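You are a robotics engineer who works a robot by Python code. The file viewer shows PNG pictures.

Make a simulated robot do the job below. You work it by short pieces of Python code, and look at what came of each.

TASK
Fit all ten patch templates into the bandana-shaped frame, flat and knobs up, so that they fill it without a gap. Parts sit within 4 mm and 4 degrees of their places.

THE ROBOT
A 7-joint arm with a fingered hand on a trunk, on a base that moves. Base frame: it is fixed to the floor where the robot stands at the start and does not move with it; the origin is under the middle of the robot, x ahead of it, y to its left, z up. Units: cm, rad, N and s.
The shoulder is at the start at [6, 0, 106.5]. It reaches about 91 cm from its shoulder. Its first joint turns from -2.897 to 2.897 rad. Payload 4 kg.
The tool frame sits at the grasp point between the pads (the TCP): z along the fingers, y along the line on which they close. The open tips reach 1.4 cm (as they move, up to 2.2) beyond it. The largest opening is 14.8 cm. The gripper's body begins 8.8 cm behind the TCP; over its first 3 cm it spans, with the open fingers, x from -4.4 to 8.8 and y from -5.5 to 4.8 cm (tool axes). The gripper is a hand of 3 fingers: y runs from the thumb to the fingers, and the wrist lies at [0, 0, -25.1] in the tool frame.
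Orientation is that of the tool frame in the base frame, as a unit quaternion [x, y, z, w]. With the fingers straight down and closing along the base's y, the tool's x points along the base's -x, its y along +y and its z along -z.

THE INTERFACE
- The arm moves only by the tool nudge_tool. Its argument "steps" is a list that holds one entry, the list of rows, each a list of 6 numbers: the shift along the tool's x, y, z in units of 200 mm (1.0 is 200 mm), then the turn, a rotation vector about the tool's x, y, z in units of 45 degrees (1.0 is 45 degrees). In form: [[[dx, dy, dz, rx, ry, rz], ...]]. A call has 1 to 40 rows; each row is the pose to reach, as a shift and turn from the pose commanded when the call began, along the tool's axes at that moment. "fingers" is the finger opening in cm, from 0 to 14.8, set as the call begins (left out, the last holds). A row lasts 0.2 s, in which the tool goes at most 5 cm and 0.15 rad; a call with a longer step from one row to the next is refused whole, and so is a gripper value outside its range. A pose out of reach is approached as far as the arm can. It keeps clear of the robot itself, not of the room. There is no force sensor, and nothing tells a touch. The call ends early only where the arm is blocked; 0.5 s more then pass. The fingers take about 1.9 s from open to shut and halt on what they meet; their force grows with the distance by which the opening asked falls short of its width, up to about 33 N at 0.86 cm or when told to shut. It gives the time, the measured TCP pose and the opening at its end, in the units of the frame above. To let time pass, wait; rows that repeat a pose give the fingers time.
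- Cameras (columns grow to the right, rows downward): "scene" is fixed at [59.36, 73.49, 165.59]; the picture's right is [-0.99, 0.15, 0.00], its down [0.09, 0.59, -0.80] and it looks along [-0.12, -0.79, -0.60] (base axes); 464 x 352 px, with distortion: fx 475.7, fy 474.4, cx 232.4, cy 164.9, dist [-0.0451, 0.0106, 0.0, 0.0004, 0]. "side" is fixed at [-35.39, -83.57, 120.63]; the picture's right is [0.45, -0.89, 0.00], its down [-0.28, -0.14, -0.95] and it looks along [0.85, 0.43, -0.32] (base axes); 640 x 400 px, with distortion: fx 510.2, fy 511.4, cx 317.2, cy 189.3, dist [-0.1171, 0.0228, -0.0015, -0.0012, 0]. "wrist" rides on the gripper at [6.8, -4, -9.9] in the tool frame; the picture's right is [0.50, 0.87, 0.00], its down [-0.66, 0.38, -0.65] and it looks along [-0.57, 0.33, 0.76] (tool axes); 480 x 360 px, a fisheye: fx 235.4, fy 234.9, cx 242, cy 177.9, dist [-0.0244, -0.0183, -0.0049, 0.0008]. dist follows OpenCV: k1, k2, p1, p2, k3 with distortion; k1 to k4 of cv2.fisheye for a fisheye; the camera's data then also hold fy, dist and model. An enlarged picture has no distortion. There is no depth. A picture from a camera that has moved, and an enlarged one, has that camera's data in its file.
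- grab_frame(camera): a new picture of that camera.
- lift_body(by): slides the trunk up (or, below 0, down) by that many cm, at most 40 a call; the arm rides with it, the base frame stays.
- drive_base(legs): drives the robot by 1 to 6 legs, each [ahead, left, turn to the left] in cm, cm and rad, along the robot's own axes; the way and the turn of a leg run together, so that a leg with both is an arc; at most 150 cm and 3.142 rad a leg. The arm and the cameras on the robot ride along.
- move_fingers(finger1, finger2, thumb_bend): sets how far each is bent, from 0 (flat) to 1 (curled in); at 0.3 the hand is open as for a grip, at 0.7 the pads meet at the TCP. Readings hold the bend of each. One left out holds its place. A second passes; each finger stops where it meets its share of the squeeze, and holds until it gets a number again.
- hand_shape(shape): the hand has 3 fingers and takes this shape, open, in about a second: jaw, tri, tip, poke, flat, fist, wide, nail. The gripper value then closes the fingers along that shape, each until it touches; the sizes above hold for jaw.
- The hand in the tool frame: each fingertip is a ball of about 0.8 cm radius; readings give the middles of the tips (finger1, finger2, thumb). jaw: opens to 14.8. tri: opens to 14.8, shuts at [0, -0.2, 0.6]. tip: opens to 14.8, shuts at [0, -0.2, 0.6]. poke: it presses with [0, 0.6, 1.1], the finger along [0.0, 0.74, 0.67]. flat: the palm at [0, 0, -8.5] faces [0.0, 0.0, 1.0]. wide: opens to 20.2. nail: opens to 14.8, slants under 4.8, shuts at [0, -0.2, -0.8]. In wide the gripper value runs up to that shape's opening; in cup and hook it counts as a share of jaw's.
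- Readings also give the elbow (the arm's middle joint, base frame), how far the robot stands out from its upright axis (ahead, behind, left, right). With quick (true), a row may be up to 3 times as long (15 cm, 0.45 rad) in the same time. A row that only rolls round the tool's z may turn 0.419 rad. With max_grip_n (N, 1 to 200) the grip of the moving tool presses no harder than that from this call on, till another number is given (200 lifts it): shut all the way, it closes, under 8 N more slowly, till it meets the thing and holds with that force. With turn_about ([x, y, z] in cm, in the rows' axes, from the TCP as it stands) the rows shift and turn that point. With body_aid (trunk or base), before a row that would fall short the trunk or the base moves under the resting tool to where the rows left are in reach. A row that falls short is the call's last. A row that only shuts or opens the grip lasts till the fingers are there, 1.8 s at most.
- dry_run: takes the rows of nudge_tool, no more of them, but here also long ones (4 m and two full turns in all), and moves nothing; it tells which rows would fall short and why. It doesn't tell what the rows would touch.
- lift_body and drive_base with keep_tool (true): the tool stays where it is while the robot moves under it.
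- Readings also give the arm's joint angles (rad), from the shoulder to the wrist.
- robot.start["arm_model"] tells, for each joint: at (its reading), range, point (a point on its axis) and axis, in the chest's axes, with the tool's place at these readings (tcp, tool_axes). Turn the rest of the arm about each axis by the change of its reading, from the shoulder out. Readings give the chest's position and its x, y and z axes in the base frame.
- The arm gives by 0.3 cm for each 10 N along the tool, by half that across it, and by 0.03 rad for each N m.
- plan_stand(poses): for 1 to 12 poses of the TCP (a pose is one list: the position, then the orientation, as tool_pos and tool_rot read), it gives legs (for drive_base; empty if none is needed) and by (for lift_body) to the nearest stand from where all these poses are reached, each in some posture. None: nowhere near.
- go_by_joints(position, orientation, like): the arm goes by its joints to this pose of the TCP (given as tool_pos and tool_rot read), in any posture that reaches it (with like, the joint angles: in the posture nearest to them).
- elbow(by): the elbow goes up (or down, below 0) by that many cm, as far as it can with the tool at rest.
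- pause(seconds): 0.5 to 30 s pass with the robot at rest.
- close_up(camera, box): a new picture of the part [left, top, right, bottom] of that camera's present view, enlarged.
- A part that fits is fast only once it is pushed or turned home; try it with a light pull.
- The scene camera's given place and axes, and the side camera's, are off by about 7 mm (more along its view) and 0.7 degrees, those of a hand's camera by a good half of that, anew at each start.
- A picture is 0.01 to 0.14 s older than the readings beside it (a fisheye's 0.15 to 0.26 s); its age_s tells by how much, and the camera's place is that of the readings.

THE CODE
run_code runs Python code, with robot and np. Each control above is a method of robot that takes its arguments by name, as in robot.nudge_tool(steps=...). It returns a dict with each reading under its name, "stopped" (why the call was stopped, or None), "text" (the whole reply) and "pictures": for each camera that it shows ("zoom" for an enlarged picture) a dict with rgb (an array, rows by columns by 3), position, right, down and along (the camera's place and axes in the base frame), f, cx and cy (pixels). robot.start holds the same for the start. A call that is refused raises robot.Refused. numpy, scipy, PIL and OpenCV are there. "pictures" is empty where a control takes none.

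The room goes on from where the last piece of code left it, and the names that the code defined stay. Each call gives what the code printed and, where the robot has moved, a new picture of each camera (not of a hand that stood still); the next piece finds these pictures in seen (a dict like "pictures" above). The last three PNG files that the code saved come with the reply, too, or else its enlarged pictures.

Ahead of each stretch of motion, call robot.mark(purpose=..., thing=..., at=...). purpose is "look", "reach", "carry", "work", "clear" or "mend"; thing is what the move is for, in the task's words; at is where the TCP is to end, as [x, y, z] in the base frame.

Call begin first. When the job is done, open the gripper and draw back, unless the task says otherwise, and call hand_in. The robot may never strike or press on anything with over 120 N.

Request:
begin()

```text
The code runs in /workdir/runs/start0.
t: 0.0
tool_pos: [7.98, -29.64, 103.15]
tool_rot: [0.0, 1.0, 0.0, 0.0]
width: 14.78
shape: jaw
bend: [0.3, 0.3, 0.3]
fingertips: [[7.12, 4.09, 0.65], [-7.06, 4.11, 0.52], [0.05, -8.26, 0.6]]
joint angles: [0.003, -0.508, -1.173, 2.189, -0.499, 1.21, -2.508]
elbow: [-9.26, -3.1, 136.85]
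trunk travel left (down, up): [-50.0, 9.0]
robot x, y, heading: [0.04, -0.06, -0.004]
stands out: [26.1, 28.5, 32.4, 38.7]
chest position: [0.09, 0.1, 106.46]
chest axes: [[1.0, 0.0, 0.0001], [0.0, 1.0, 0.0], [-0.0001, 0.0, 1.0]]
at 0 s; pictures: scene, wrist, side
```

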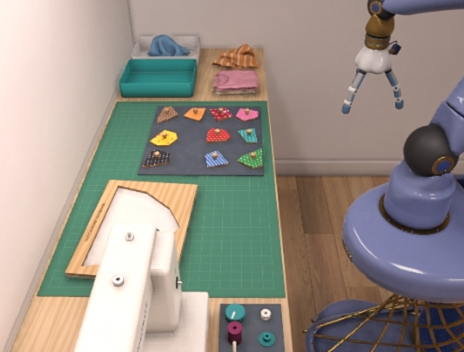

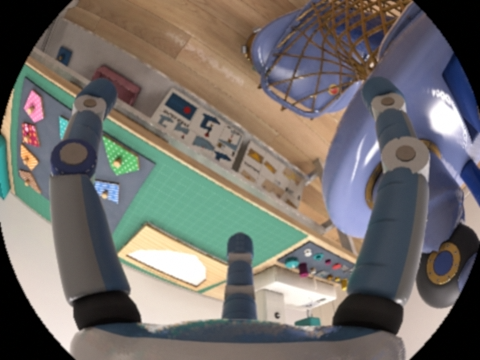

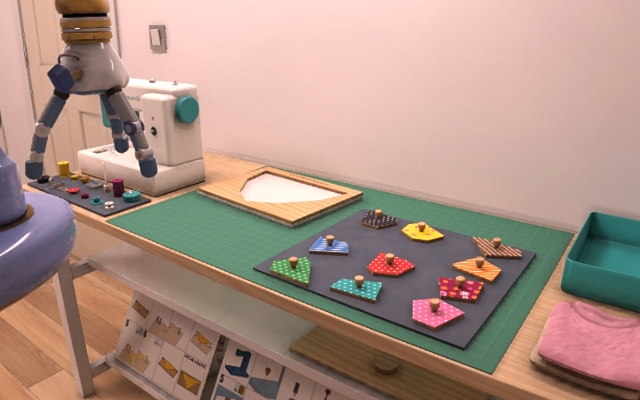

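```python
import pprint
s=robot.start
for k,v in s.items():
    if k!='pictures': print(k, v)
for k,v in s['pictures'].items():
    print(k, {a:b for a,b in v.items() if a!='rgb'})
r=robot.close_up(camera='scene', box=[135,95,275,185])
print(r['text']); print({a:b for a,b in r['pictures']['zoom'].items() if a!='rgb'}, r['pictures']['zoom']['rgb'].shape)
z1=r['pictures']['zoom']
r=robot.close_up(camera='scene', box=[60,170,210,290])
z2=r['pictures']['zoom']
r=robot.close_up(camera='side', box=[190,150,370,240])
z3=r['pictures']['zoom']
```

```text
stopped None
text t: 0.0
tool_pos: [7.98, -29.64, 103.15]
tool_rot: [0.0, 1.0, 0.0, 0.0]
width: 14.78
shape: jaw
bend: [0.3, 0.3, 0.3]
fingertips: [[7.12, 4.09, 0.65], [-7.06, 4.11, 0.52], [0.05, -8.26, 0.6]]
joint angles: [0.003, -0.508, -1.173, 2.189, -0.499, 1.21, -2.508]
elbow: [-9.26, -3.1, 136.85]
trunk travel left (down, up): [-50.0, 9.0]
robot x, y, heading: [0.04, -0.06, -0.004]
stands out: [26.1, 28.5, 32.4, 38.7]
chest position: [0.09, 0.1, 106.46]
chest axes: [[1.0, 0.0, 0.0001], [0.0, 1.0, 0.0], [-0.0001, 0.0, 1.0]]
t 0.0
tool_pos [7.98, -29.64, 103.15]
tool_rot [0.0, 1.0, 0.0, 0.0]
width 14.78
shape jaw
bend [0.3, 0.3, 0.3]
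fingertips [[7.12, 4.09, 0.65], [-7.06, 4.11, 0.52], [0.05, -8.26, 0.6]]
joint angles [0.003, -0.508, -1.173, 2.189, -0.499, 1.21, -2.508]
elbow [-9.26, -3.1, 136.85]
trunk travel left (down, up) [-50.0, 9.0]
robot x, y, heading [0.04, -0.06, -0.004]
stands out [26.1, 28.5, 32.4, 38.7]
chest position [0.09, 0.1, 106.46]
chest axes [[1.0, 0.0, 0.0001], [0.0, 1.0, 0.0], [-0.0001, 0.0, 1.0]]
arm_model {'at': [0.00401, -0.50807, -1.17373, 2.18882, -0.50004, 1.21021, -2.50769], 'range': [[-2.86234, 2.86234], [-1.46608, 2.05949], [-2.56563, 2.56563], [0.03491, 2.56563], [-2.86234, 2.86234], [-2.00713, 2.00713], [-3.00197, 3.00197]], 'point': [[6.01, 0.0, -16.17], [6.01, 0.0, 0.02], [1.1, 0.02, 8.84], [-9.14, -3.31, 30.12], [-4.15, -13.06, 29.46], [8.04, -29.63, 21.7], [8.04, -29.63, 14.7]], 'axis': [[-0.0001, 0.0, -1.0], [0.004, 1.0, 0.0], [-0.4864, 0.0019, 0.8737], [0.8073, 0.3835, 0.4485], [0.5542, -0.7538, -0.3529], [0.8057, 0.5924, 0.0], [-0.0001, 0.0001, -1.0]], 'slides': [False, False, False, False, False, False, False], 'tcp': [8.04, -29.63, -3.37], 'tool_axes': [[-1.0, -0.0001, 0.0001], [-0.0001, 1.0, 0.0001], [-0.0001, 0.0001, -1.0]]}
scene {'position': array([ 59.36,  73.49, 165.59]), 'right': array([-0.9888,  0.1494,  0.    ]), 'down': array([ 0.0895,  0.5923, -0.8008]), 'along': array([-0.1197, -0.7918, -0.599 ]), 'f': 475.7, 'cx': 232.4, 'cy': 164.9, 'fy': 474.4, 'dist': array([-0.0451,  0.0106,  0.    ,  0.0004,  0.    ]), 'model': 'radial', 'age_s': 0.092}
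wrist {'position': array([  1.24, -33.58, 113.04]), 'right': array([-4.997e-01,  8.662e-01, -2.000e-04]), 'down': array([0.6552, 0.3781, 0.654 ]), 'along': array([ 0.5666,  0.3266, -0.7565]), 'f': 235.4, 'cx': 242.0, 'cy': 177.9, 'fy': 234.9, 'dist': array([-0.0244, -0.0183, -0.0049,  0.0008]), 'model': 'fisheye', 'age_s': 0.228}
side {'position': array([-35.39, -83.57, 120.63]), 'right': array([ 0.45 , -0.893,  0.   ]), 'down': array([-0.2837, -0.143 , -0.9482]), 'along': array([ 0.8468,  0.4266, -0.3177]), 'f': 510.2, 'cx': 317.2, 'cy': 189.3, 'fy': 511.4, 'dist': array([-0.1171,  0.0228, -0.0015, -0.0012,  0.    ]), 'model': 'radial', 'age_s': 0.111}
3.31 times; it has an f, cx and cy of its own
{'position': array([ 59.36,  73.49, 165.59]), 'right': array([-0.9888,  0.1494,  0.    ]), 'down': array([ 0.0895,  0.5923, -0.8008]), 'along': array([-0.1197, -0.7918, -0.599 ]), 'f': 1573.2, 'cx': 322.9, 'cy': 260.0, 'age_s': 0.092} (354, 464, 3)
at 0 s; pictures: 002_zoom.png, 003_zoom.png, 004_zoom.png
```

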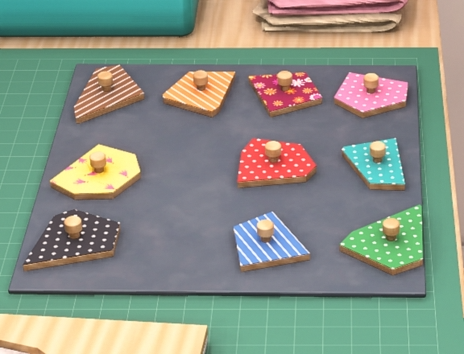

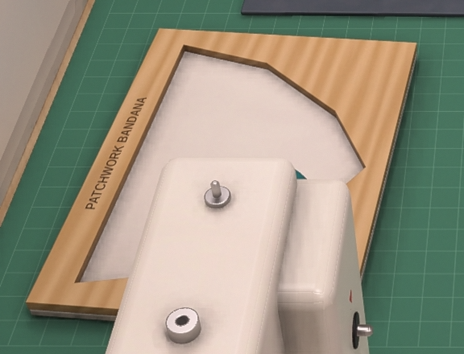

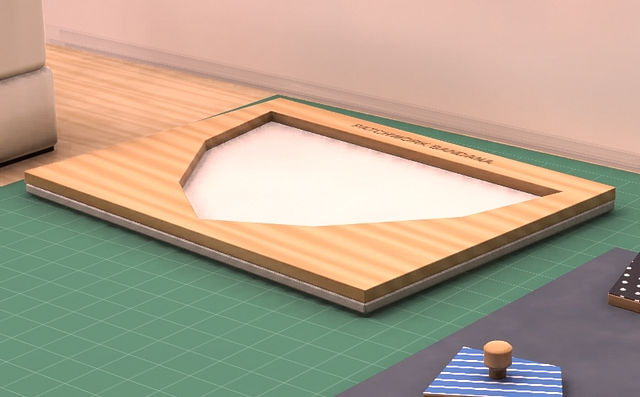

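```python
import cv2, pickle, os
from PIL import Image
def zoom(cam, box):
    r=robot.close_up(camera=cam, box=[int(b) for b in box])
    return r['pictures']['zoom']
def save(img,name,scale=1):
    a=img
    if scale!=1: a=cv2.resize(a,None,fx=scale,fy=scale,interpolation=cv2.INTER_CUBIC)
    Image.fromarray(a.astype(np.uint8)).save(name)
zs=zoom('side',[245,200,545,360])
print({a:b for a,b in zs.items() if a!='rgb'}, zs['rgb'].shape)
zw=zoom('wrist',[0,60,260,310])
print({a:b for a,b in zw.items() if a!='rgb'}, zw['rgb'].shape)
zs2=zoom('scene',[140,100,218,158])
print({a:b for a,b in zs2.items() if a!='rgb'}, zs2['rgb'].shape)
print(os.getcwd(), os.listdir('.'))
```

```text
{'position': array([-35.39, -83.57, 120.63]), 'right': array([ 0.45 , -0.893,  0.   ]), 'down': array([-0.2837, -0.143 , -0.9482]), 'along': array([ 0.8468,  0.4266, -0.3177]), 'f': 1051.4, 'cx': 150.9, 'cy': 4.5, 'age_s': 0.111} (397, 640, 3)
{'position': array([  1.24, -33.58, 113.04]), 'right': array([-4.997e-01,  8.662e-01, -2.000e-04]), 'down': array([0.6552, 0.3781, 0.654 ]), 'along': array([ 0.5666,  0.3266, -0.7565]), 'f': 111.9, 'cx': 239.8, 'cy': 239.8, 'age_s': 0.228} (480, 480, 3)
{'position': array([ 59.36,  73.49, 165.59]), 'right': array([-0.9888,  0.1494,  0.    ]), 'down': array([ 0.0895,  0.5923, -0.8008]), 'along': array([-0.1197, -0.7918, -0.599 ]), 'f': 2819.9, 'cx': 549.4, 'cy': 391.0, 'age_s': 0.092} (354, 464, 3)
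/workdir/runs/start0 ['now.json', '.link', '.new', '.mark', '.shown', 'printed.txt', 'pics']
at 0 s; pictures: 005_zoom.png, 006_zoom.png, 007_zoom.png
```

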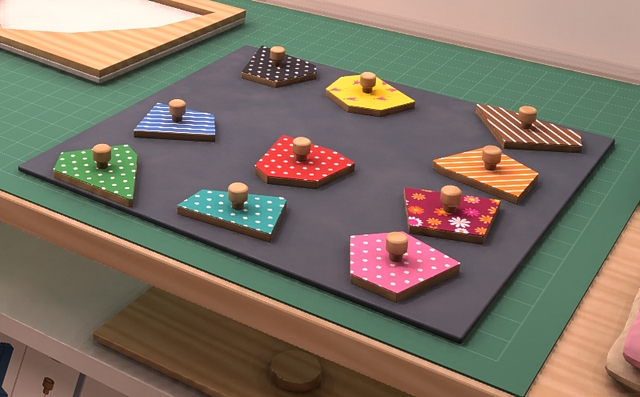

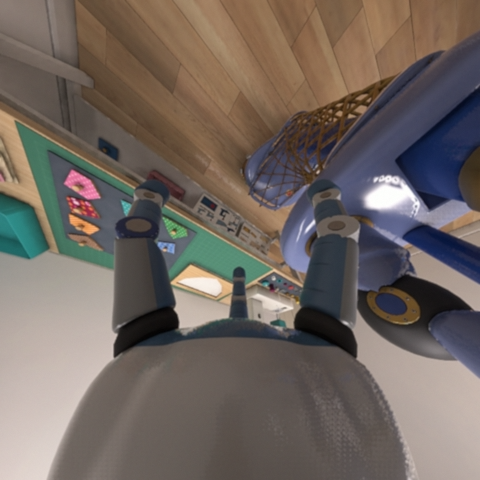

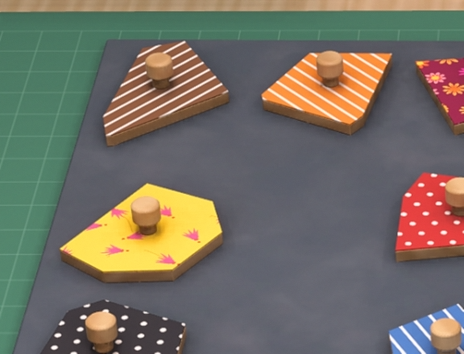

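```python
def mosaic(cam, box, tw, th, F):
    # returns a pinhole picture with focal F that covers box
    tiles=[]
    x0,y0,x1,y1=box
    nx=int(np.ceil((x1-x0-tw)/(tw*0.85)))+1; ny=int(np.ceil((y1-y0-th)/(th*0.85)))+1
    for yy in np.linspace(y0,max(y0,y1-th),max(ny,1)):
        for xx in np.linspace(x0,max(x0,x1-tw),max(nx,1)):
            tiles.append(zoom(cam,[xx,yy,xx+tw,yy+th]))
    lo=np.array([min(-t['cx']/t['f'] for t in tiles),min(-t['cy']/t['f'] for t in tiles)])
    hi=np.array([max((t['rgb'].shape[1]-1-t['cx'])/t['f'] for t in tiles),max((t['rgb'].shape[0]-1-t['cy'])/t['f'] for t in tiles)])
    W,H=((hi-lo)*F).astype(int)
    cx,cy=-lo*F
    acc=np.zeros((H,W,3)); wt=np.zeros((H,W))
    for t in tiles:
        s=F/t['f']
        M=np.array([[s,0,cx-s*t['cx']],[0,s,cy-s*t['cy']]])
        h,w=t['rgb'].shape[:2]
        m=np.minimum.outer(np.minimum(np.arange(h),np.arange(h)[::-1]),np.minimum(np.arange(w),np.arange(w)[::-1])).astype(np.float32)
        m=np.clip(m-1,0,20)
        a=cv2.warpAffine(t['rgb'].astype(np.float32),M,(W,H),flags=cv2.INTER_CUBIC,borderMode=cv2.BORDER_REPLICATE)
        b=cv2.warpAffine(m,M,(W,H))
        acc+=a*b[...,None]; wt+=b
    img=np.clip(acc/np.maximum(wt,1e-6)[...,None],0,255).astype(np.uint8)
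    out={k:tiles[0][k] for k in ['position','right','down','along']}
    out.update(rgb=img,f=F,cx=cx,cy=cy)
    return out
SC=mosaic('scene',[55,90,290,305],77,58,2850)
SI=mosaic('side',[185,150,560,380],106,66,3060)
print(SC['rgb'].shape,SI['rgb'].shape,SC['cx'],SC['cy'],SI['cx'],SI['cy'])
pickle.dump((SC,SI),open('mos0.pkl','wb'))
save(SC['rgb'],'SC.png'); save(SI['rgb'],'SI.png')
```

```text
(1307, 1419, 3) (1442, 2357, 3) 1073.845442254323 455.9919329158263 822.7463015966068 245.49211788896503
at 0 s; pictures: SC.png
```

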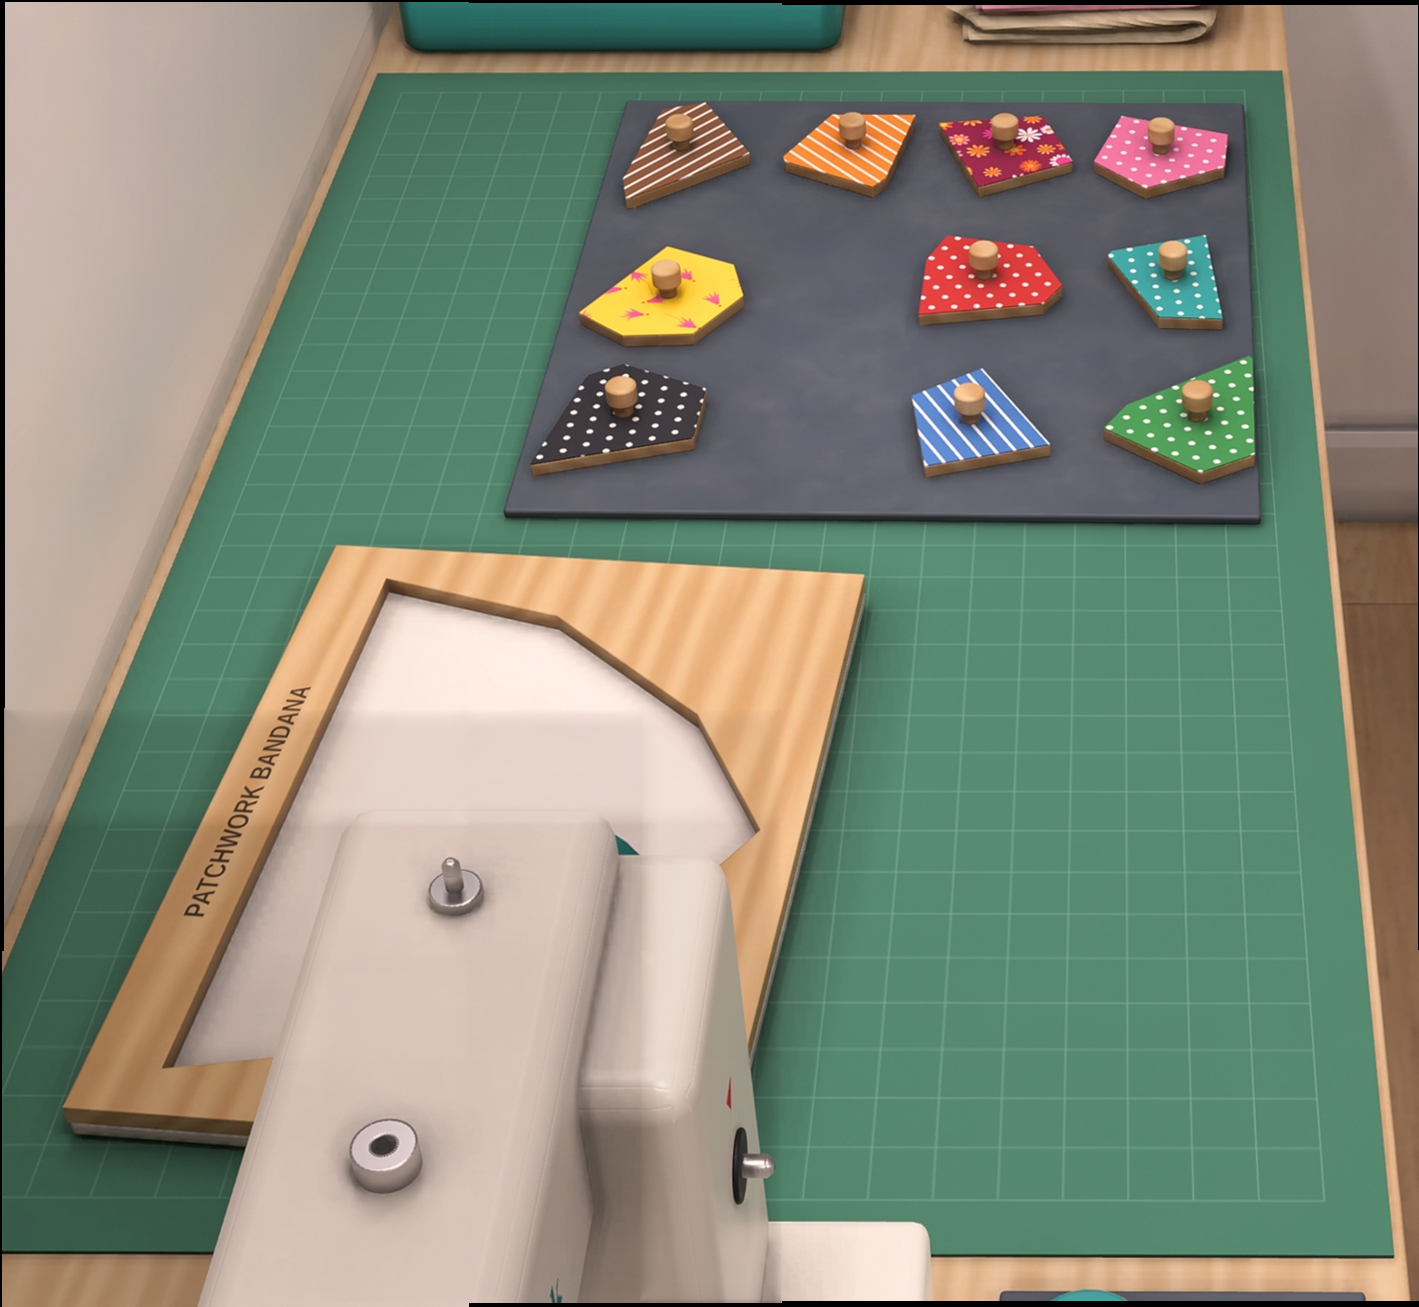

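View /workdir/runs/start0/SI.png

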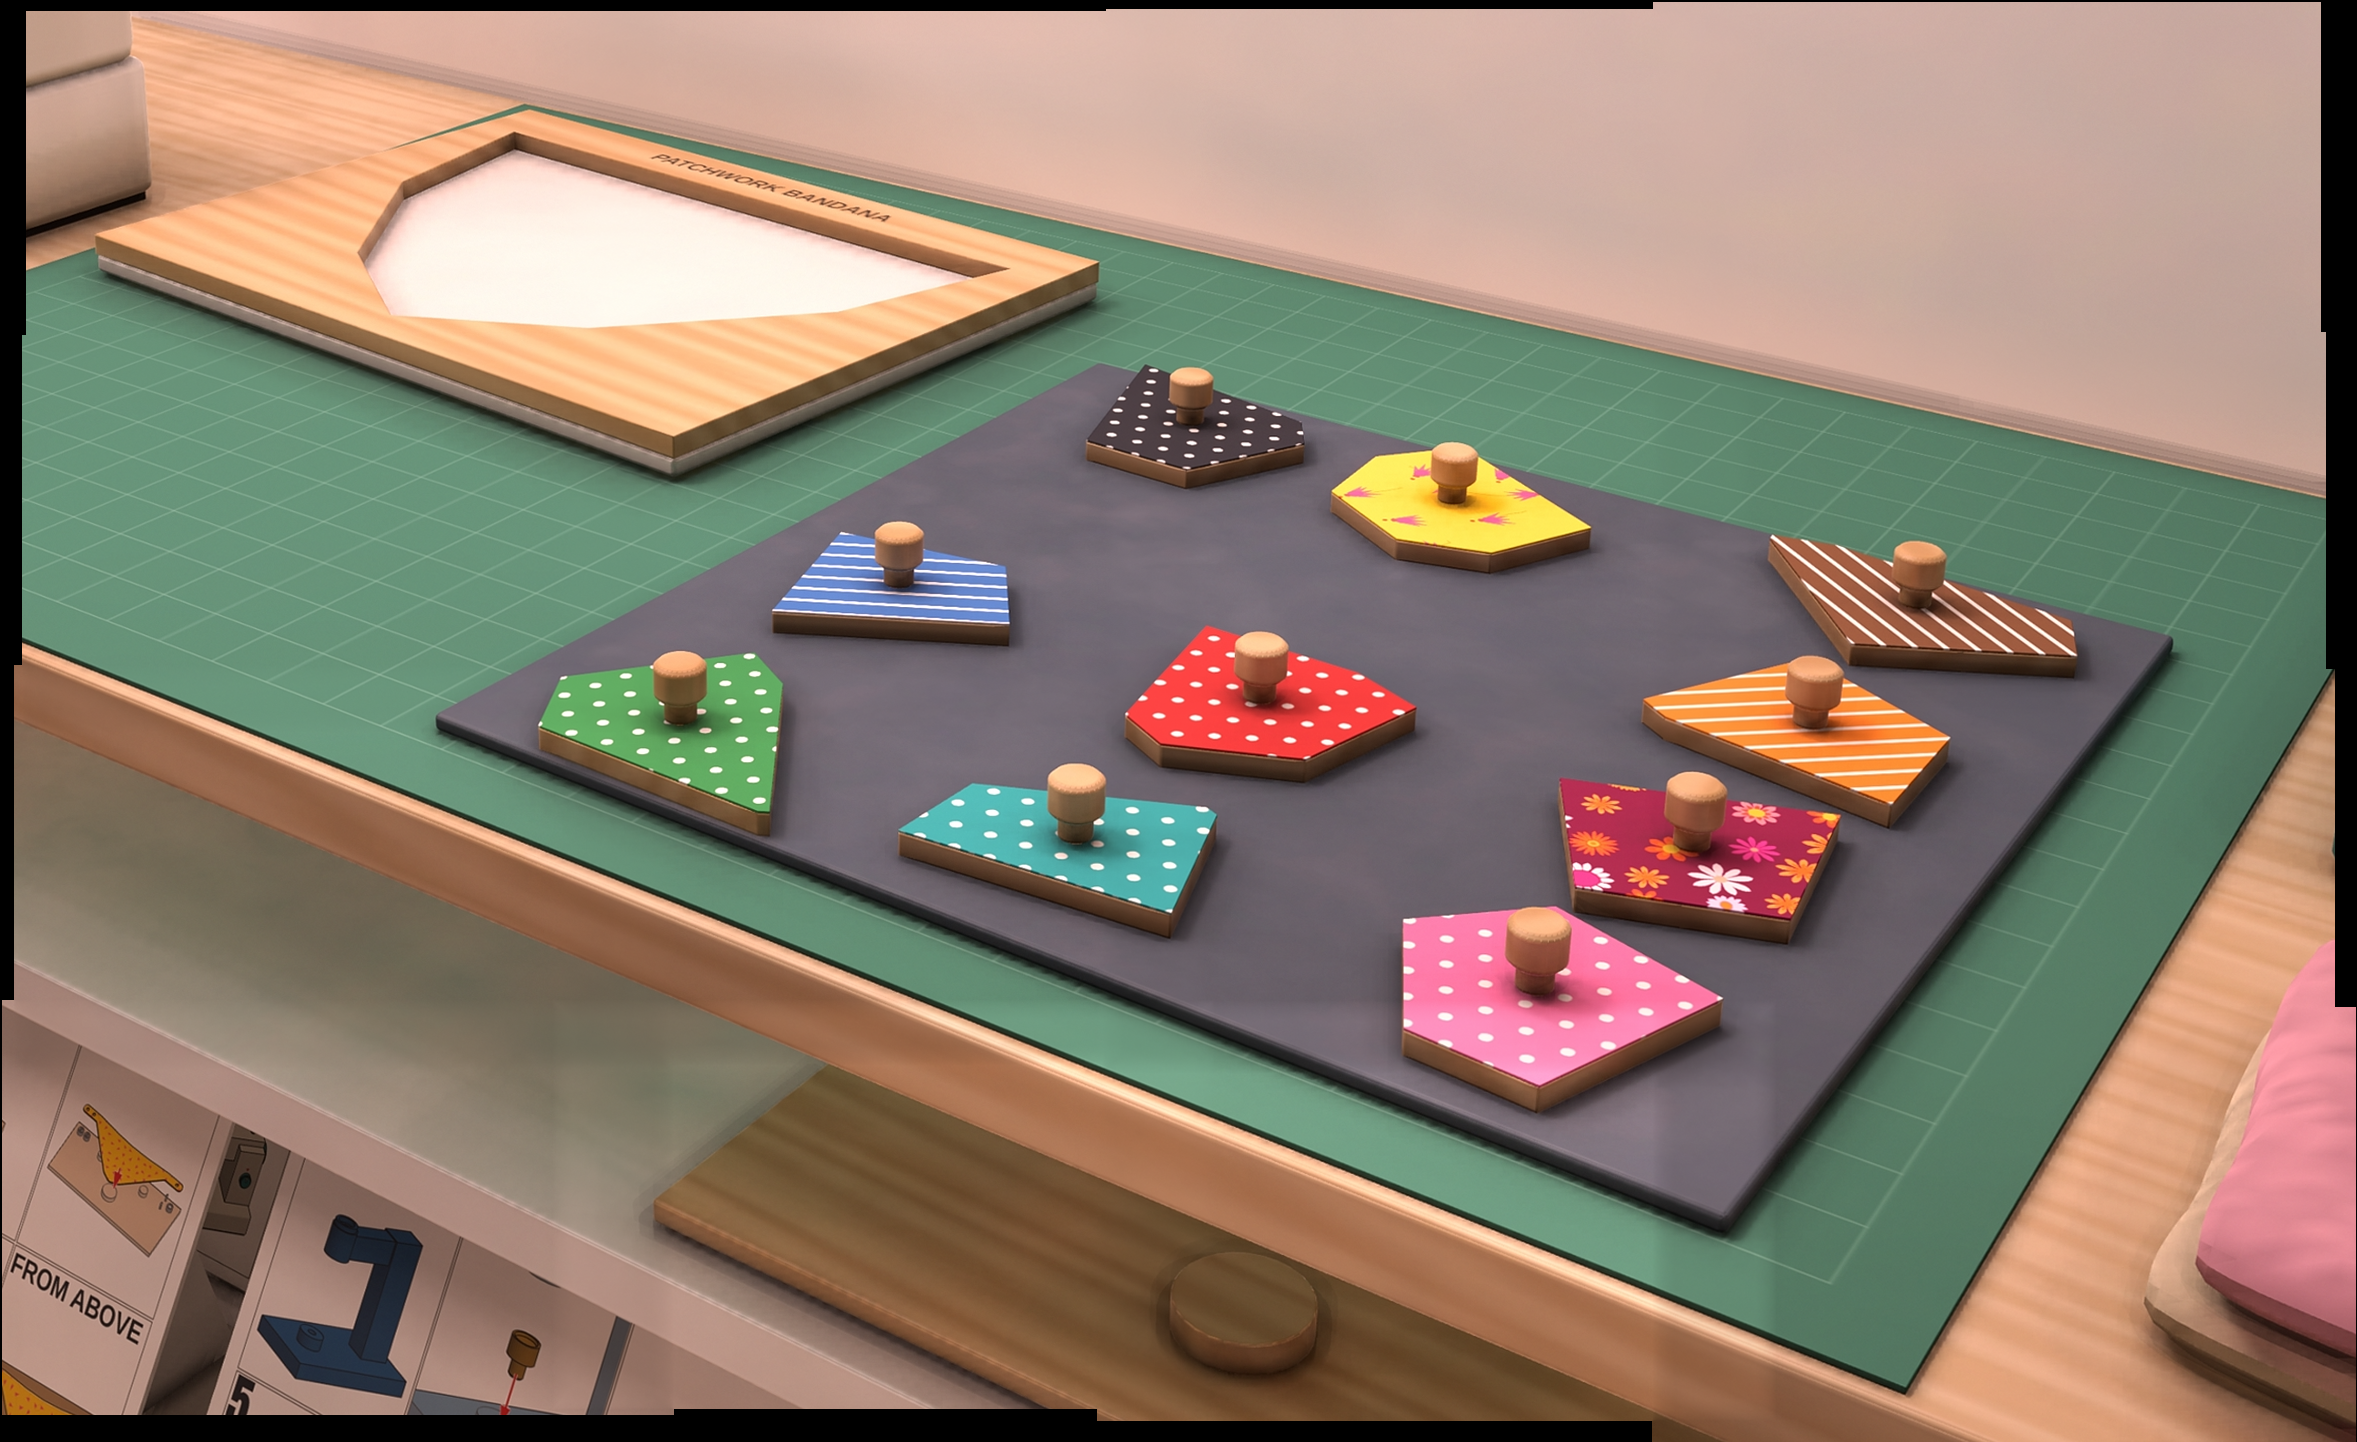

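```python
from scipy.optimize import least_squares
from scipy.spatial.transform import Rotation as Rot
def camR(c):
    R=np.array([c['right'],c['down'],c['along']],float)
    u,_,vt=np.linalg.svd(R); return u@vt
def proj(c,P):
    P=np.atleast_2d(P); q=(P-c['position'])@camR(c).T
    return np.c_[c['f']*q[:,0]/q[:,2]+c['cx'],c['f']*q[:,1]/q[:,2]+c['cy']]
def ray(c,uv):
    uv=np.atleast_2d(np.array(uv,float)); d=np.c_[(uv[:,0]-c['cx'])/c['f'],(uv[:,1]-c['cy'])/c['f'],np.ones(len(uv))]@camR(c)
    return d/np.linalg.norm(d,axis=1)[:,None]
def onz(c,uv,z):
    d=ray(c,uv); t=(z-c['position'][2])/d[:,2]; return c['position']+d*t[:,None]
def tri(cs,uvs):
    A=np.zeros((3,3));b=np.zeros(3)
    for c,uv in zip(cs,uvs):
        d=ray(c,uv)[0]; M=np.eye(3)-np.outer(d,d); A+=M; b+=M@c['position']
    p=np.linalg.solve(A,b)
    return p,[np.linalg.norm(np.cross(p-c['position'],ray(c,uv)[0])) for c,uv in zip(cs,uvs)]
def adj(c,x):
    o=dict(c); R=Rot.from_rotvec(x[3:6]).as_matrix(); M=camR(c)@R.T
    o['right'],o['down'],o['along']=M; o['position']=np.array(c['position'])+x[:3]; return o
pairs={'FA':((336,546),(1098,263)),'FB':((864,575),(675,436)),'FD':((64,1107),(527,110)),
'f0':((387,579),(1011,268)),'f1':((557,616),(838,311)),'f2':((697,714),(590,327)),'f3':((759,830),(391,315)),'f6':((163,1068),(514,132)),
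'blue0':((983,368),(1009,624)),'blue1':((1049,445),(773,611)),'blue2':((925,466),(841,533)),'blue3':((912,395),(1005,567)),
'pink0':((1122,116),(1721,999)),'pink1':((1227,134),(1538,1085)),'pink2':((1226,165),(1403,1030)),'pink3':((1146,188),(1403,919)),
'teal0':((1206,235),(1171,913)),'teal1':((1222,320),(899,832)),'teal2':((1160,319),(973,783)),
'br0':((705,102),(2076,657)),'br1':((749,153),(1850,646)),'br2':((626,199),(1770,536)),
'blk0':((531,465),(1145,365)),'blk1':((694,439),(1087,442)),'blk2':((707,389),(1186,470)),
'gm':((1283,71),(1907,1389))}
for k,(a,b) in pairs.items():
    p,e=tri([SC,SI],[a,b]); print(k,p.round(2),np.round(e,2))
```

```text
FA [ 78.66 -39.08  79.02] [0. 0.]
FB [ 53.47 -32.84  79.16] [0.01 0.01]
FD [87.32 -5.29 79.  ] [0.2 0.2]
f0 [ 76.13 -36.15  79.07] [0.06 0.06]
f1 [ 68.07 -32.09  79.1 ] [0.05 0.05]
f2 [ 61.88 -24.2   79.12] [0.08 0.08]
f3 [ 59.57 -16.34  79.1 ] [0.08 0.08]
f6 [83.74 -6.77 78.99] [0.22 0.22]
blue0 [ 45.56 -49.46  78.8 ] [0.14 0.14]
blue1 [ 43.08 -42.33  78.73] [0.09 0.09]
blue2 [ 49.55 -41.53  78.71] [0.08 0.08]
blue3 [ 49.53 -47.61  78.77] [0.15 0.15]
pink0 [ 33.95 -73.91  78.94] [0.35 0.35]
pink1 [ 28.11 -70.8   79.  ] [0.34 0.34]
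pink2 [ 28.86 -67.29  79.03] [0.33 0.33]
pink3 [ 33.93 -65.73  78.92] [0.25 0.25]
teal0 [ 31.44 -60.25  78.93] [0.23 0.23]
teal1 [ 32.16 -52.01  78.8 ] [0.15 0.15]
teal2 [ 35.5  -52.68  78.8 ] [0.09 0.09]
br0 [ 58.75 -79.77  78.72] [0.31 0.31]
br1 [ 56.46 -73.39  78.69] [0.31 0.31]
br2 [ 63.84 -69.54  78.64] [0.2 0.2]
blk0 [ 69.32 -44.82  78.6 ] [0.03 0.03]
blk1 [ 61.03 -45.78  78.6 ] [0.05 0.05]
blk2 [ 60.13 -49.95  78.66] [0.11 0.11]
gm [ 22.67 -80.1   77.67] [0.36 0.36]
at 0 s; pictures: none, as the robot has not moved
```

```python
def rectify(c,z,x0,x1,y0,y1,ppc):
    # picture: right = -y, down = -x (as seen from the robot)
    W=int((y1-y0)*ppc);H=int((x1-x0)*ppc)
    u,v=np.meshgrid(np.arange(W),np.arange(H))
    P=np.c_[(x1-v.ravel()/ppc),(y1-u.ravel()/ppc),np.full(W*H,z)]
    uv=proj(c,P).astype(np.float32)
    return cv2.remap(c['rgb'],uv[:,0].reshape(H,W),uv[:,1].reshape(H,W),cv2.INTER_CUBIC)
def crop(c,cx,cy,w,h,s):
    return cv2.resize(c['rgb'][cy-h//2:cy+h//2,cx-w//2:cx+w//2],None,fx=s,fy=s,interpolation=cv2.INTER_CUBIC)
a=rectify(SC,78.8,22,75,-85,-35,26); b=rectify(SI,78.8,22,75,-85,-35,26)
save(a,'a.png'); save(b,'b.png')
```

```text
at 0 s; pictures: a.png, b.png
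```

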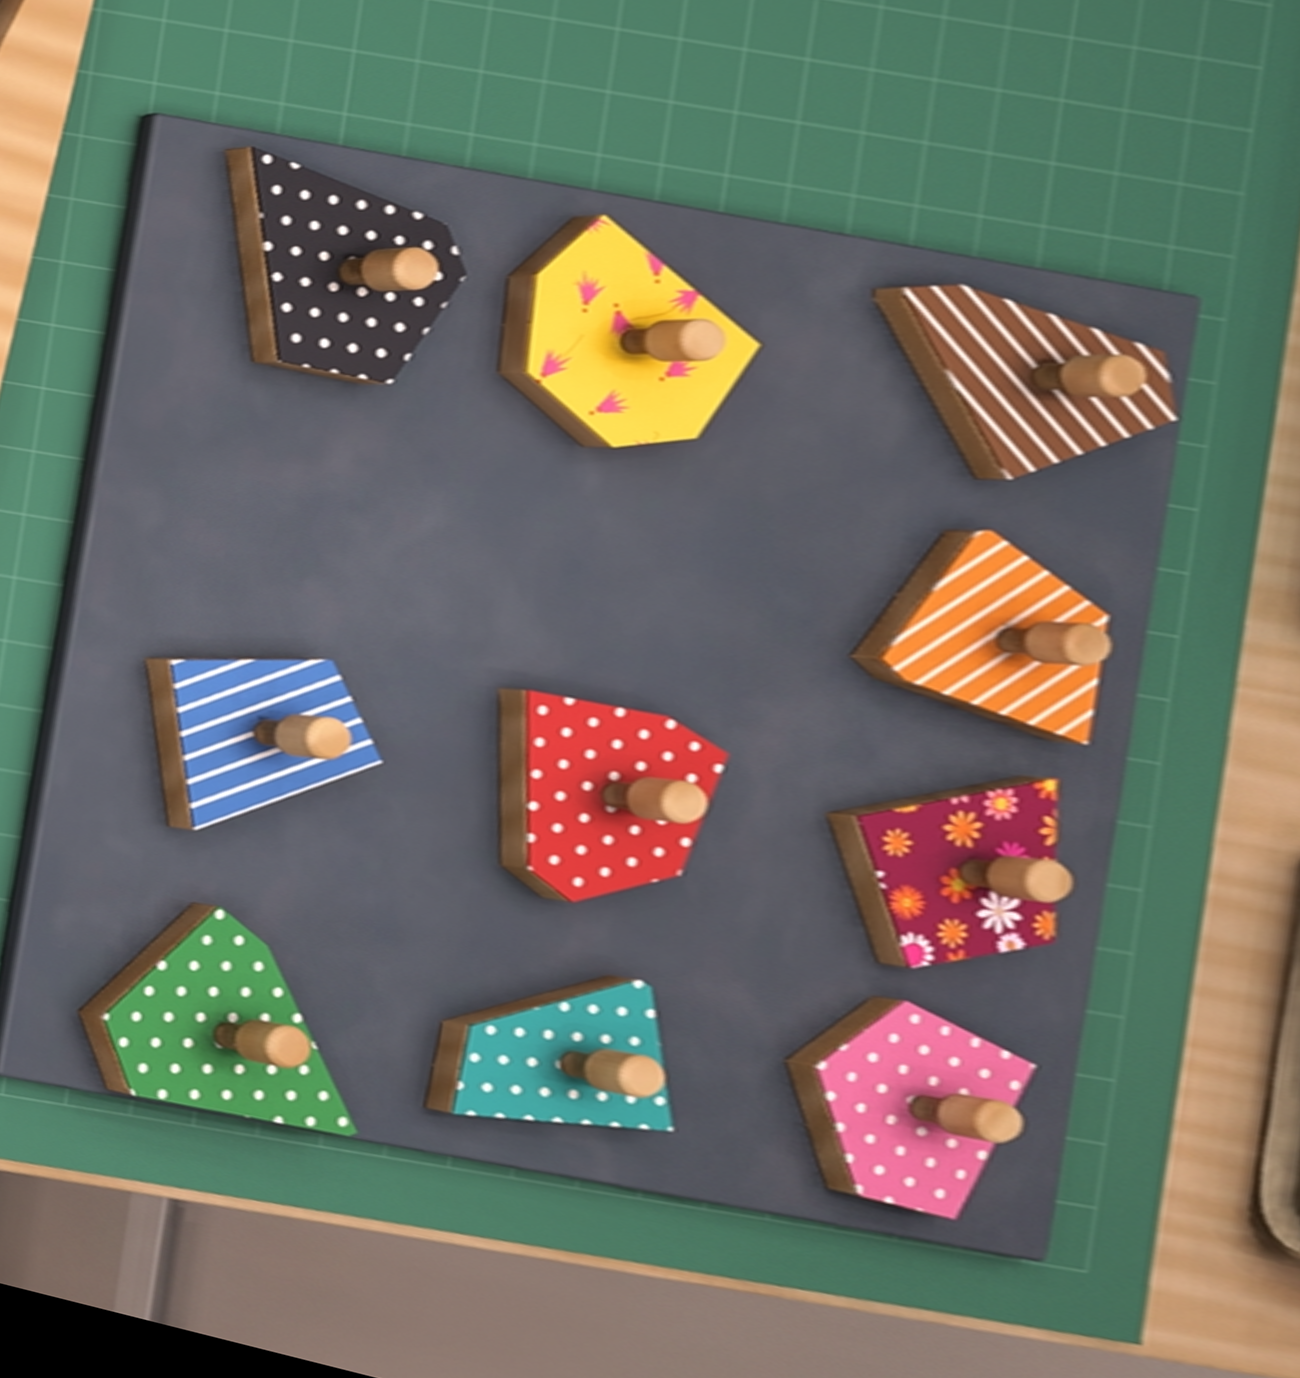

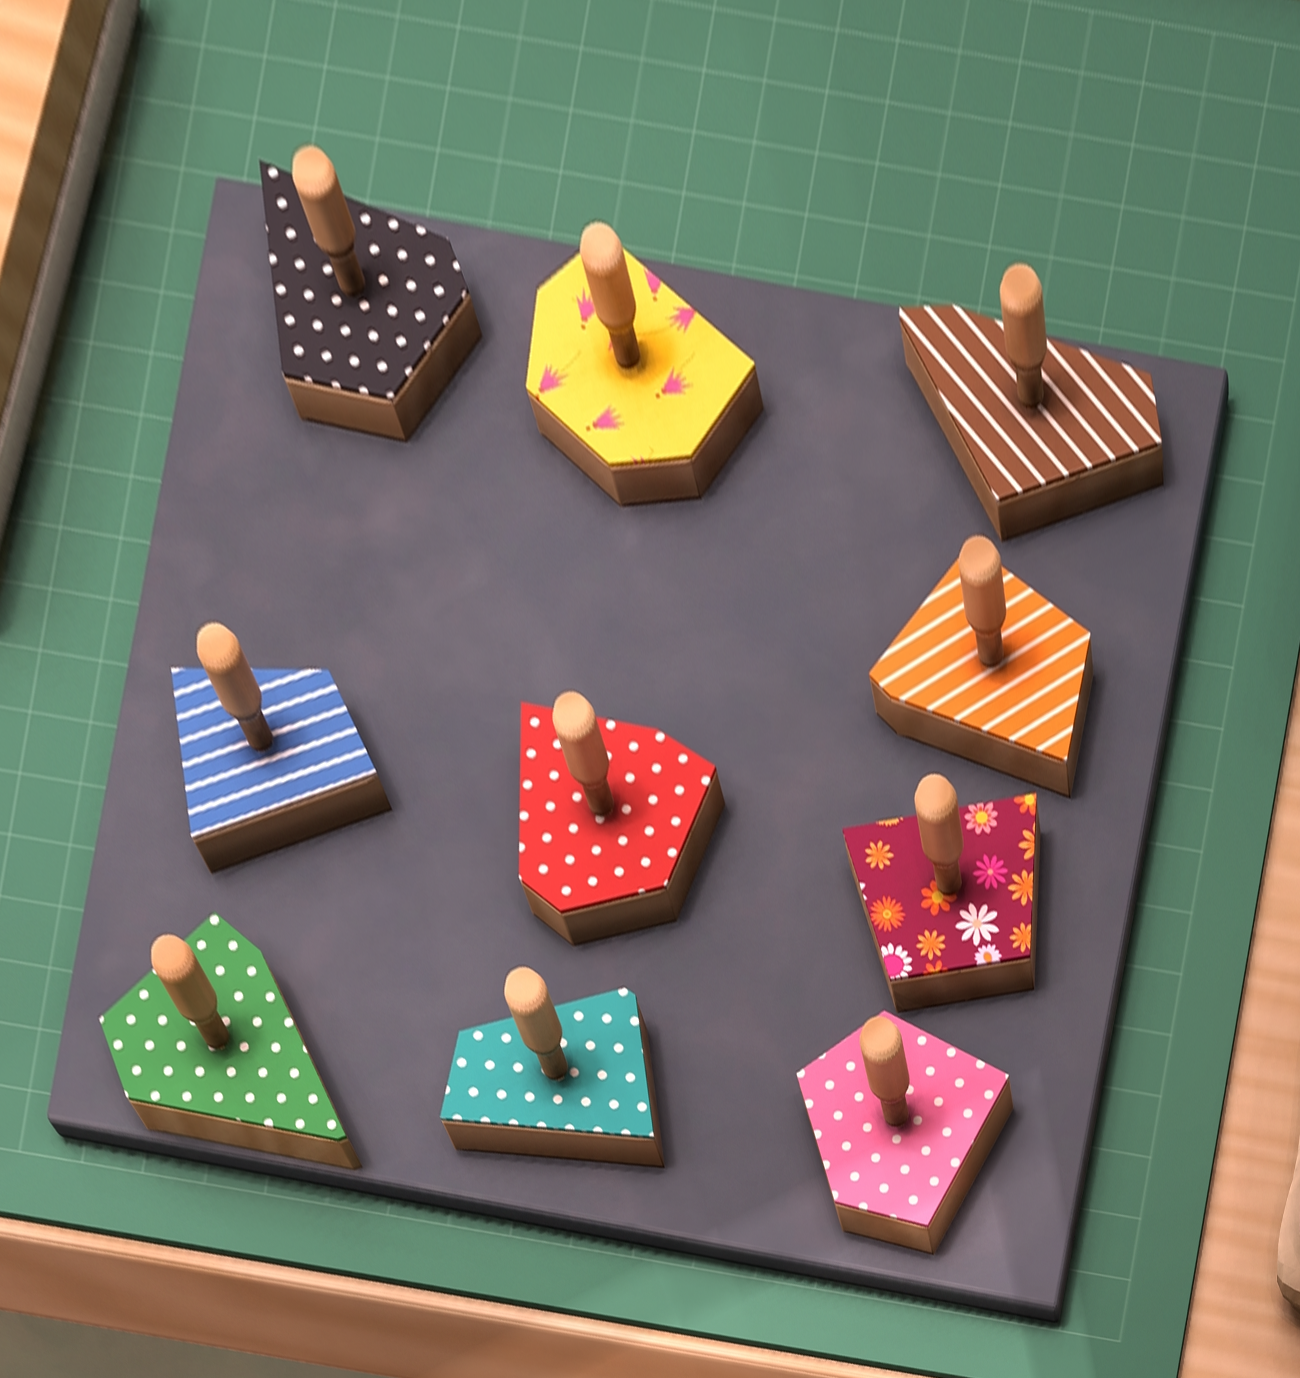

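```python
VA={'black':[(253,147),(447,226),(466,278),(394,383),(279,362)],
'yellow':[(606,214),(761,345),(698,437),(614,448),(527,374),(535,275)],
'brown':[(903,287),(966,284),(1165,350),(1177,418),(1010,479)],
'orange':[(990,530),(1110,616),(1088,744),(905,678),(882,660)],
'red':[(527,690),(672,716),(730,753),(682,875),(577,902),(526,866)],
'maroon':[(858,815),(1059,778),(1056,943),(909,968)],
'pink':[(908,1001),(1037,1066),(957,1219),(856,1193),(816,1066)],
'teal':[(468,1024),(641,979),(651,987),(673,1131),(453,1113)],
'blue':[(171,660),(332,659),(382,762),(194,829)],
'green':[(220,905),(268,947),(357,1130),(350,1136),(131,1095),(103,1015)]}
row1=np.hstack([crop(SI,1800,740,380,240,2),crop(SI,660,740,380,240,2)])
row2=np.hstack([crop(SC,850,150,190,120,4),crop(SC,1185,420,190,120,4)])
row3=np.hstack([crop(SI,1060,850,380,240,2),crop(SC,1170,280,190,120,4)])
save(np.vstack([row1,row2,row3]),'a.png')
```

```text
at 0 s; pictures: a.png
```

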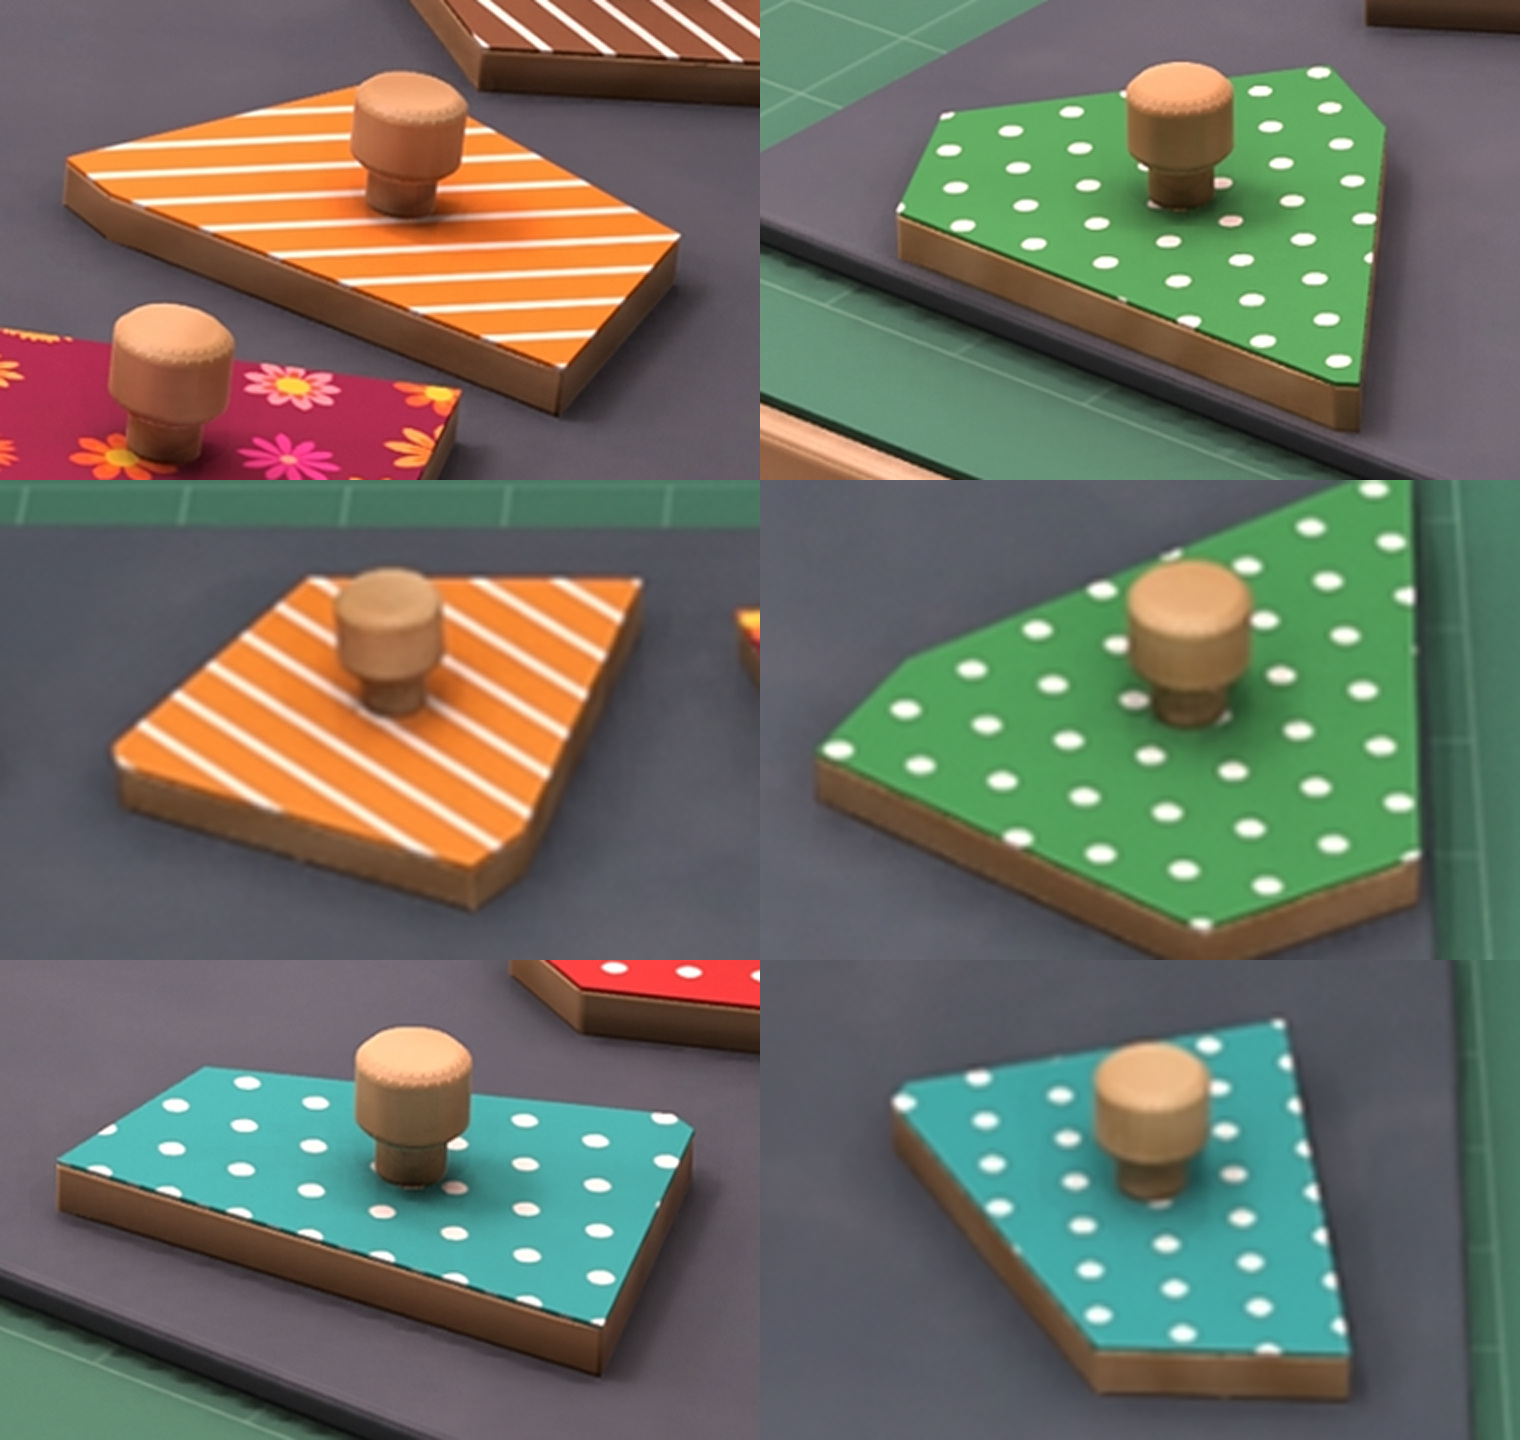

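```python
VA['orange']=[(975,533),(990,530),(1110,616),(1088,744),(905,681),(877,660)]
VB={'black':[(260,159),(450,238),(469,292),(394,398),(284,376)],
'yellow':[None,(754,362),(693,456),(610,464),(526,388),(537,288)],
'brown':[(899,308),(957,304),(1150,372),(1161,441),(997,501)],
'orange':[None,None,(1090,633),(1067,760),(890,697),(870,678)],
'red':[(521,702),(659,729),(716,766),(669,886),(563,911),(518,877)],
'maroon':[(843,829),(1036,793),(1032,956),(891,981)],
'pink':[(884,1011),(1008,1075),(929,1225),(838,1201),(797,1075)],
'teal':[(459,1031),(626,987),(635,994),(653,1137),(441,1118)],
'blue':[(171,667),(328,669),(374,772),(192,836)],
'green':[(214,912),(259,951),(346,1135),(341,1140),(127,1098),(100,1019)]}
def r2w(uv): return np.array([75-uv[1]/26,-35-uv[0]/26,78.8])
obs=[] # (name,i,cam,uv)
for n in VA:
    for i,(a,b) in enumerate(zip(VA[n],VB[n])):
        obs.append((n,i,0,proj(SC,r2w(a))[0]))
        if b is not None: obs.append((n,i,1,proj(SI,r2w(b))[0]))
FI=[((387,579),(1011,268)),((557,616),(838,311)),((697,714),(590,327)),((759,830),(391,315)),(None,(358,254)),(None,(402,182)),((163,1068),(514,132))]
FO=[((336,546),(1098,263)),((864,575),(675,436)),(None,(96,236)),((64,1107),(527,110))]
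for n,L in (('fin',FI),('fout',FO)):
    for i,(a,b) in enumerate(L):
        if a: obs.append((n,i,0,np.array(a,float)))
        obs.append((n,i,1,np.array(b,float)))
names=list(VA)
poly={n:np.array([r2w(a)[:2] for a in VA[n]]) for n in VA}
poly['fin']=np.array([onz(SI,b,79.05)[0,:2] for a,b in FI]); poly['fout']=np.array([onz(SI,b,79.05)[0,:2] for a,b in FO])
keys=list(poly)
def pack(cx,zz,poly): return np.r_[cx,zz,np.concatenate([poly[k].ravel() for k in keys])]
def unpack(x):
    p={};j=14
    for k in keys:
        m=len(poly[k]); p[k]=x[j:j+2*m].reshape(m,2); j+=2*m
    return [adj(SC,x[:6]),adj(SI,x[6:12])],x[12:14],p
sig=np.array([.5,.5,.5,.008,.008,.008]*2)
def res(x):
    cs,zz,p=unpack(x); r=[x[:12]/sig]
    for n,i,c,uv in obs:
        r.append((proj(cs[c],np.r_[p[n][i],zz[1 if n[0]=='f' else 0]])[0]-uv)/1.0)
    return np.concatenate(r)
sol=least_squares(res,pack(np.zeros(12),[78.8,79.05],poly),loss='soft_l1')
X=sol.x; print(X[:14].round(4), np.sqrt(np.mean(sol.fun[12:]**2)))
for o,e in zip(obs,sol.fun[12:].reshape(-1,2)):
    if np.linalg.norm(e)>2: print(o[:3],e.round(1))
```

```text
[-4.00000e-03  1.64000e-02 -4.93000e-02  5.60000e-03 -1.02000e-02
 -2.60000e-03  4.00000e-03 -1.64000e-02  4.93000e-02 -3.10000e-03
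  2.00000e-03  2.00000e-03  7.80140e+01  7.84779e+01] 0.436193370225756
('orange', 5, 0) [ 0.3 -2.4]
('pink', 3, 0) [ 0.1 -2.1]
at 0 s; pictures: none, as the robot has not moved
```

```python
from scipy.ndimage import map_coordinates, gaussian_filter1d
def edge_pts(c,A,B,rng=3.0,step=3.0,margin=4,img=None,mask=None):
    a,b=proj(c,np.array([A,B])); L=np.linalg.norm(b-a)
    if L<2*margin+1: margin=L*0.3
    t=(b-a)/L; n=np.array([-t[1],t[0]])
    ss=np.linspace(margin,L-margin,max(2,int((L-2*margin)/step)+1))
    ds=np.arange(-rng-2,rng+2.01,0.25)
    P=a+ss[:,None,None]*t+ds[None,:,None]*n
    im=c['rgb'].astype(np.float32) if img is None else img
    prof=np.stack([sum(map_coordinates(im[...,k],[P[...,1]+o*t[1],P[...,0]+o*t[0]],order=1) for o in (-1,0,1))/3 for k in range(3)],-1)
    g=np.linalg.norm(gaussian_filter1d(prof,2.5,axis=1,order=1),axis=2)*4
    out=[]
    for i in range(len(ss)):
        gi=g[i,8:-8]; j=gi.argmax()
        if j==0 or j==len(gi)-1 or gi[j]<4: continue
        d=0.5*(gi[j-1]-gi[j+1])/(gi[j-1]-2*gi[j]+gi[j+1])
        out.append(a+ss[i]*t+(ds[8+j]+0.25*d)*n)
    return np.array(out).reshape(-1,2)
imgs=[SC['rgb'].astype(np.float32),SI['rgb'].astype(np.float32)]
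def collect(X,rng):
    cs,zz,p=unpack(X); E=[]
    for n in keys:
        z=zz[1 if n[0]=='f' else 0]
        m=len(p[n])
        for i in range(m):
            for ci in (0,1):
                pts=edge_pts(cs[ci],np.r_[p[n][i],z],np.r_[p[n][(i+1)%m],z],rng,img=imgs[ci])
                if ci==0 and n[0]=='f' and len(pts):
                    hid=(pts[:,1]>805)&(pts[:,0]>345-(pts[:,1]-820)*0.31-8)&(pts[:,0]<725+np.maximum(pts[:,1]-860,0)*0.14+6)
                    pts=pts[~hid]
                if len(pts): E.append((n,i,ci,pts))
    return E
def res2(x,E):
    cs,zz,p=unpack(x); r=[x[:12]/sig]
    Q={(n,ci):proj(cs[ci],np.c_[p[n],np.full(len(p[n]),zz[1 if n[0]=='f' else 0])]) for n in keys for ci in (0,1)}
    for n,i,ci,pts in E:
        q=Q[n,ci]; a=q[i];b=q[(i+1)%len(q)]; t=(b-a)/np.linalg.norm(b-a)
        r.append(((pts-a)@np.array([-t[1],t[0]]))/0.7)
    for n,i,c,uv in obs: r.append((Q[n,c][i]-uv)/2.0)
    return np.concatenate(r)
for it in range(2):
    E=collect(X,3.0)
    sol=least_squares(res2,X,args=(E,),loss='cauchy',x_scale='jac',max_nfev=25); X=sol.x
    print(X[:14].round(4), np.median(np.abs(sol.fun[12:])))
cs,zz,PW=unpack(X)
def area(p): return 0.5*np.sum(p[:,0]*np.roll(p[:,1],-1)-p[:,1]*np.roll(p[:,0],-1))
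def info(p):
    e=np.roll(p,-1,0)-p; L=np.linalg.norm(e,axis=1); a=np.arctan2(e[:,1],e[:,0])
    ang=180-np.degrees((a-np.roll(a,1)+np.pi)%(2*np.pi)-np.pi)*np.sign(area(p))
    return L.round(2),ang.round(1)
for n in keys: print(n, round(area(PW[n]),2), *info(PW[n]))
print(sum(abs(area(PW[n])) for n in names))
```

```text
[-1.03000e-02  4.22000e-02 -1.34700e-01  4.20000e-03 -1.14000e-02
 -3.10000e-03  1.01000e-02 -4.22000e-02  1.34700e-01 -2.50000e-03
  1.70000e-03  1.30000e-03  7.81390e+01  7.86386e+01] 0.20231455358530556
[-1.01000e-02  4.16000e-02 -1.32200e-01  4.20000e-03 -1.14000e-02
 -3.00000e-03  1.04000e-02 -4.13000e-02  1.32300e-01 -2.50000e-03
  1.70000e-03  1.30000e-03  7.81348e+01  7.86344e+01] 0.19839306780024255
black -48.49 [8.   2.09 5.12 4.43 8.45] [ 61.6 133.  124.9 113.8 106.7]
yellow -49.9 [7.73 4.38 3.21 4.37 3.8  3.47] [ 98.3  95.9 131.  131.6 125.4 137.8]
brown -43.97 [2.17 8.06 2.65 6.92 8.33] [ 65.4 159.2 118.3 100.1  96.9]
orange -41.39 [0.5  5.52 5.04 7.32 1.2  6.11] [138.2 133.  116.1  80.6 155.3  96.8]
red -45.59 [5.44 2.64 5.05 4.3  2.03 6.8 ] [ 79.7 158.8  99.4 126.7 124.9 130.5]
maroon -40.51 [7.72 6.29 5.55 6.13] [ 82.7  77.2 102.2  97.8]
pink -43.01 [5.48 6.68 3.74 5.18 4.22] [117.   88.6 104.3 121.  109.2]
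teal -34.95 [6.71 0.49 5.53 8.36 3.46] [117.6 127.2 135.2  77.9  82.1]
blue -36.76 [6.13 4.38 7.65 6.61] [ 82.9 115.4  84.5  77.2]
green -47.37 [2.29 7.85 0.37 8.34 3.29 6.13] [ 97.3 154.8 106.6 127.7 120.  113.6]
fin -442.94 [ 9.06 10.12  8.16  8.24 10.02  9.16 30.45] [ 77.4 155.  158.7 117.8 158.9 155.5  76.7]
fout -910.79 [26.03 34.96 26.05 35.  ] [90.  90.  90.1 89.9]
431.9459292995855
at 0 s; pictures: none, as the robot has not moved
```

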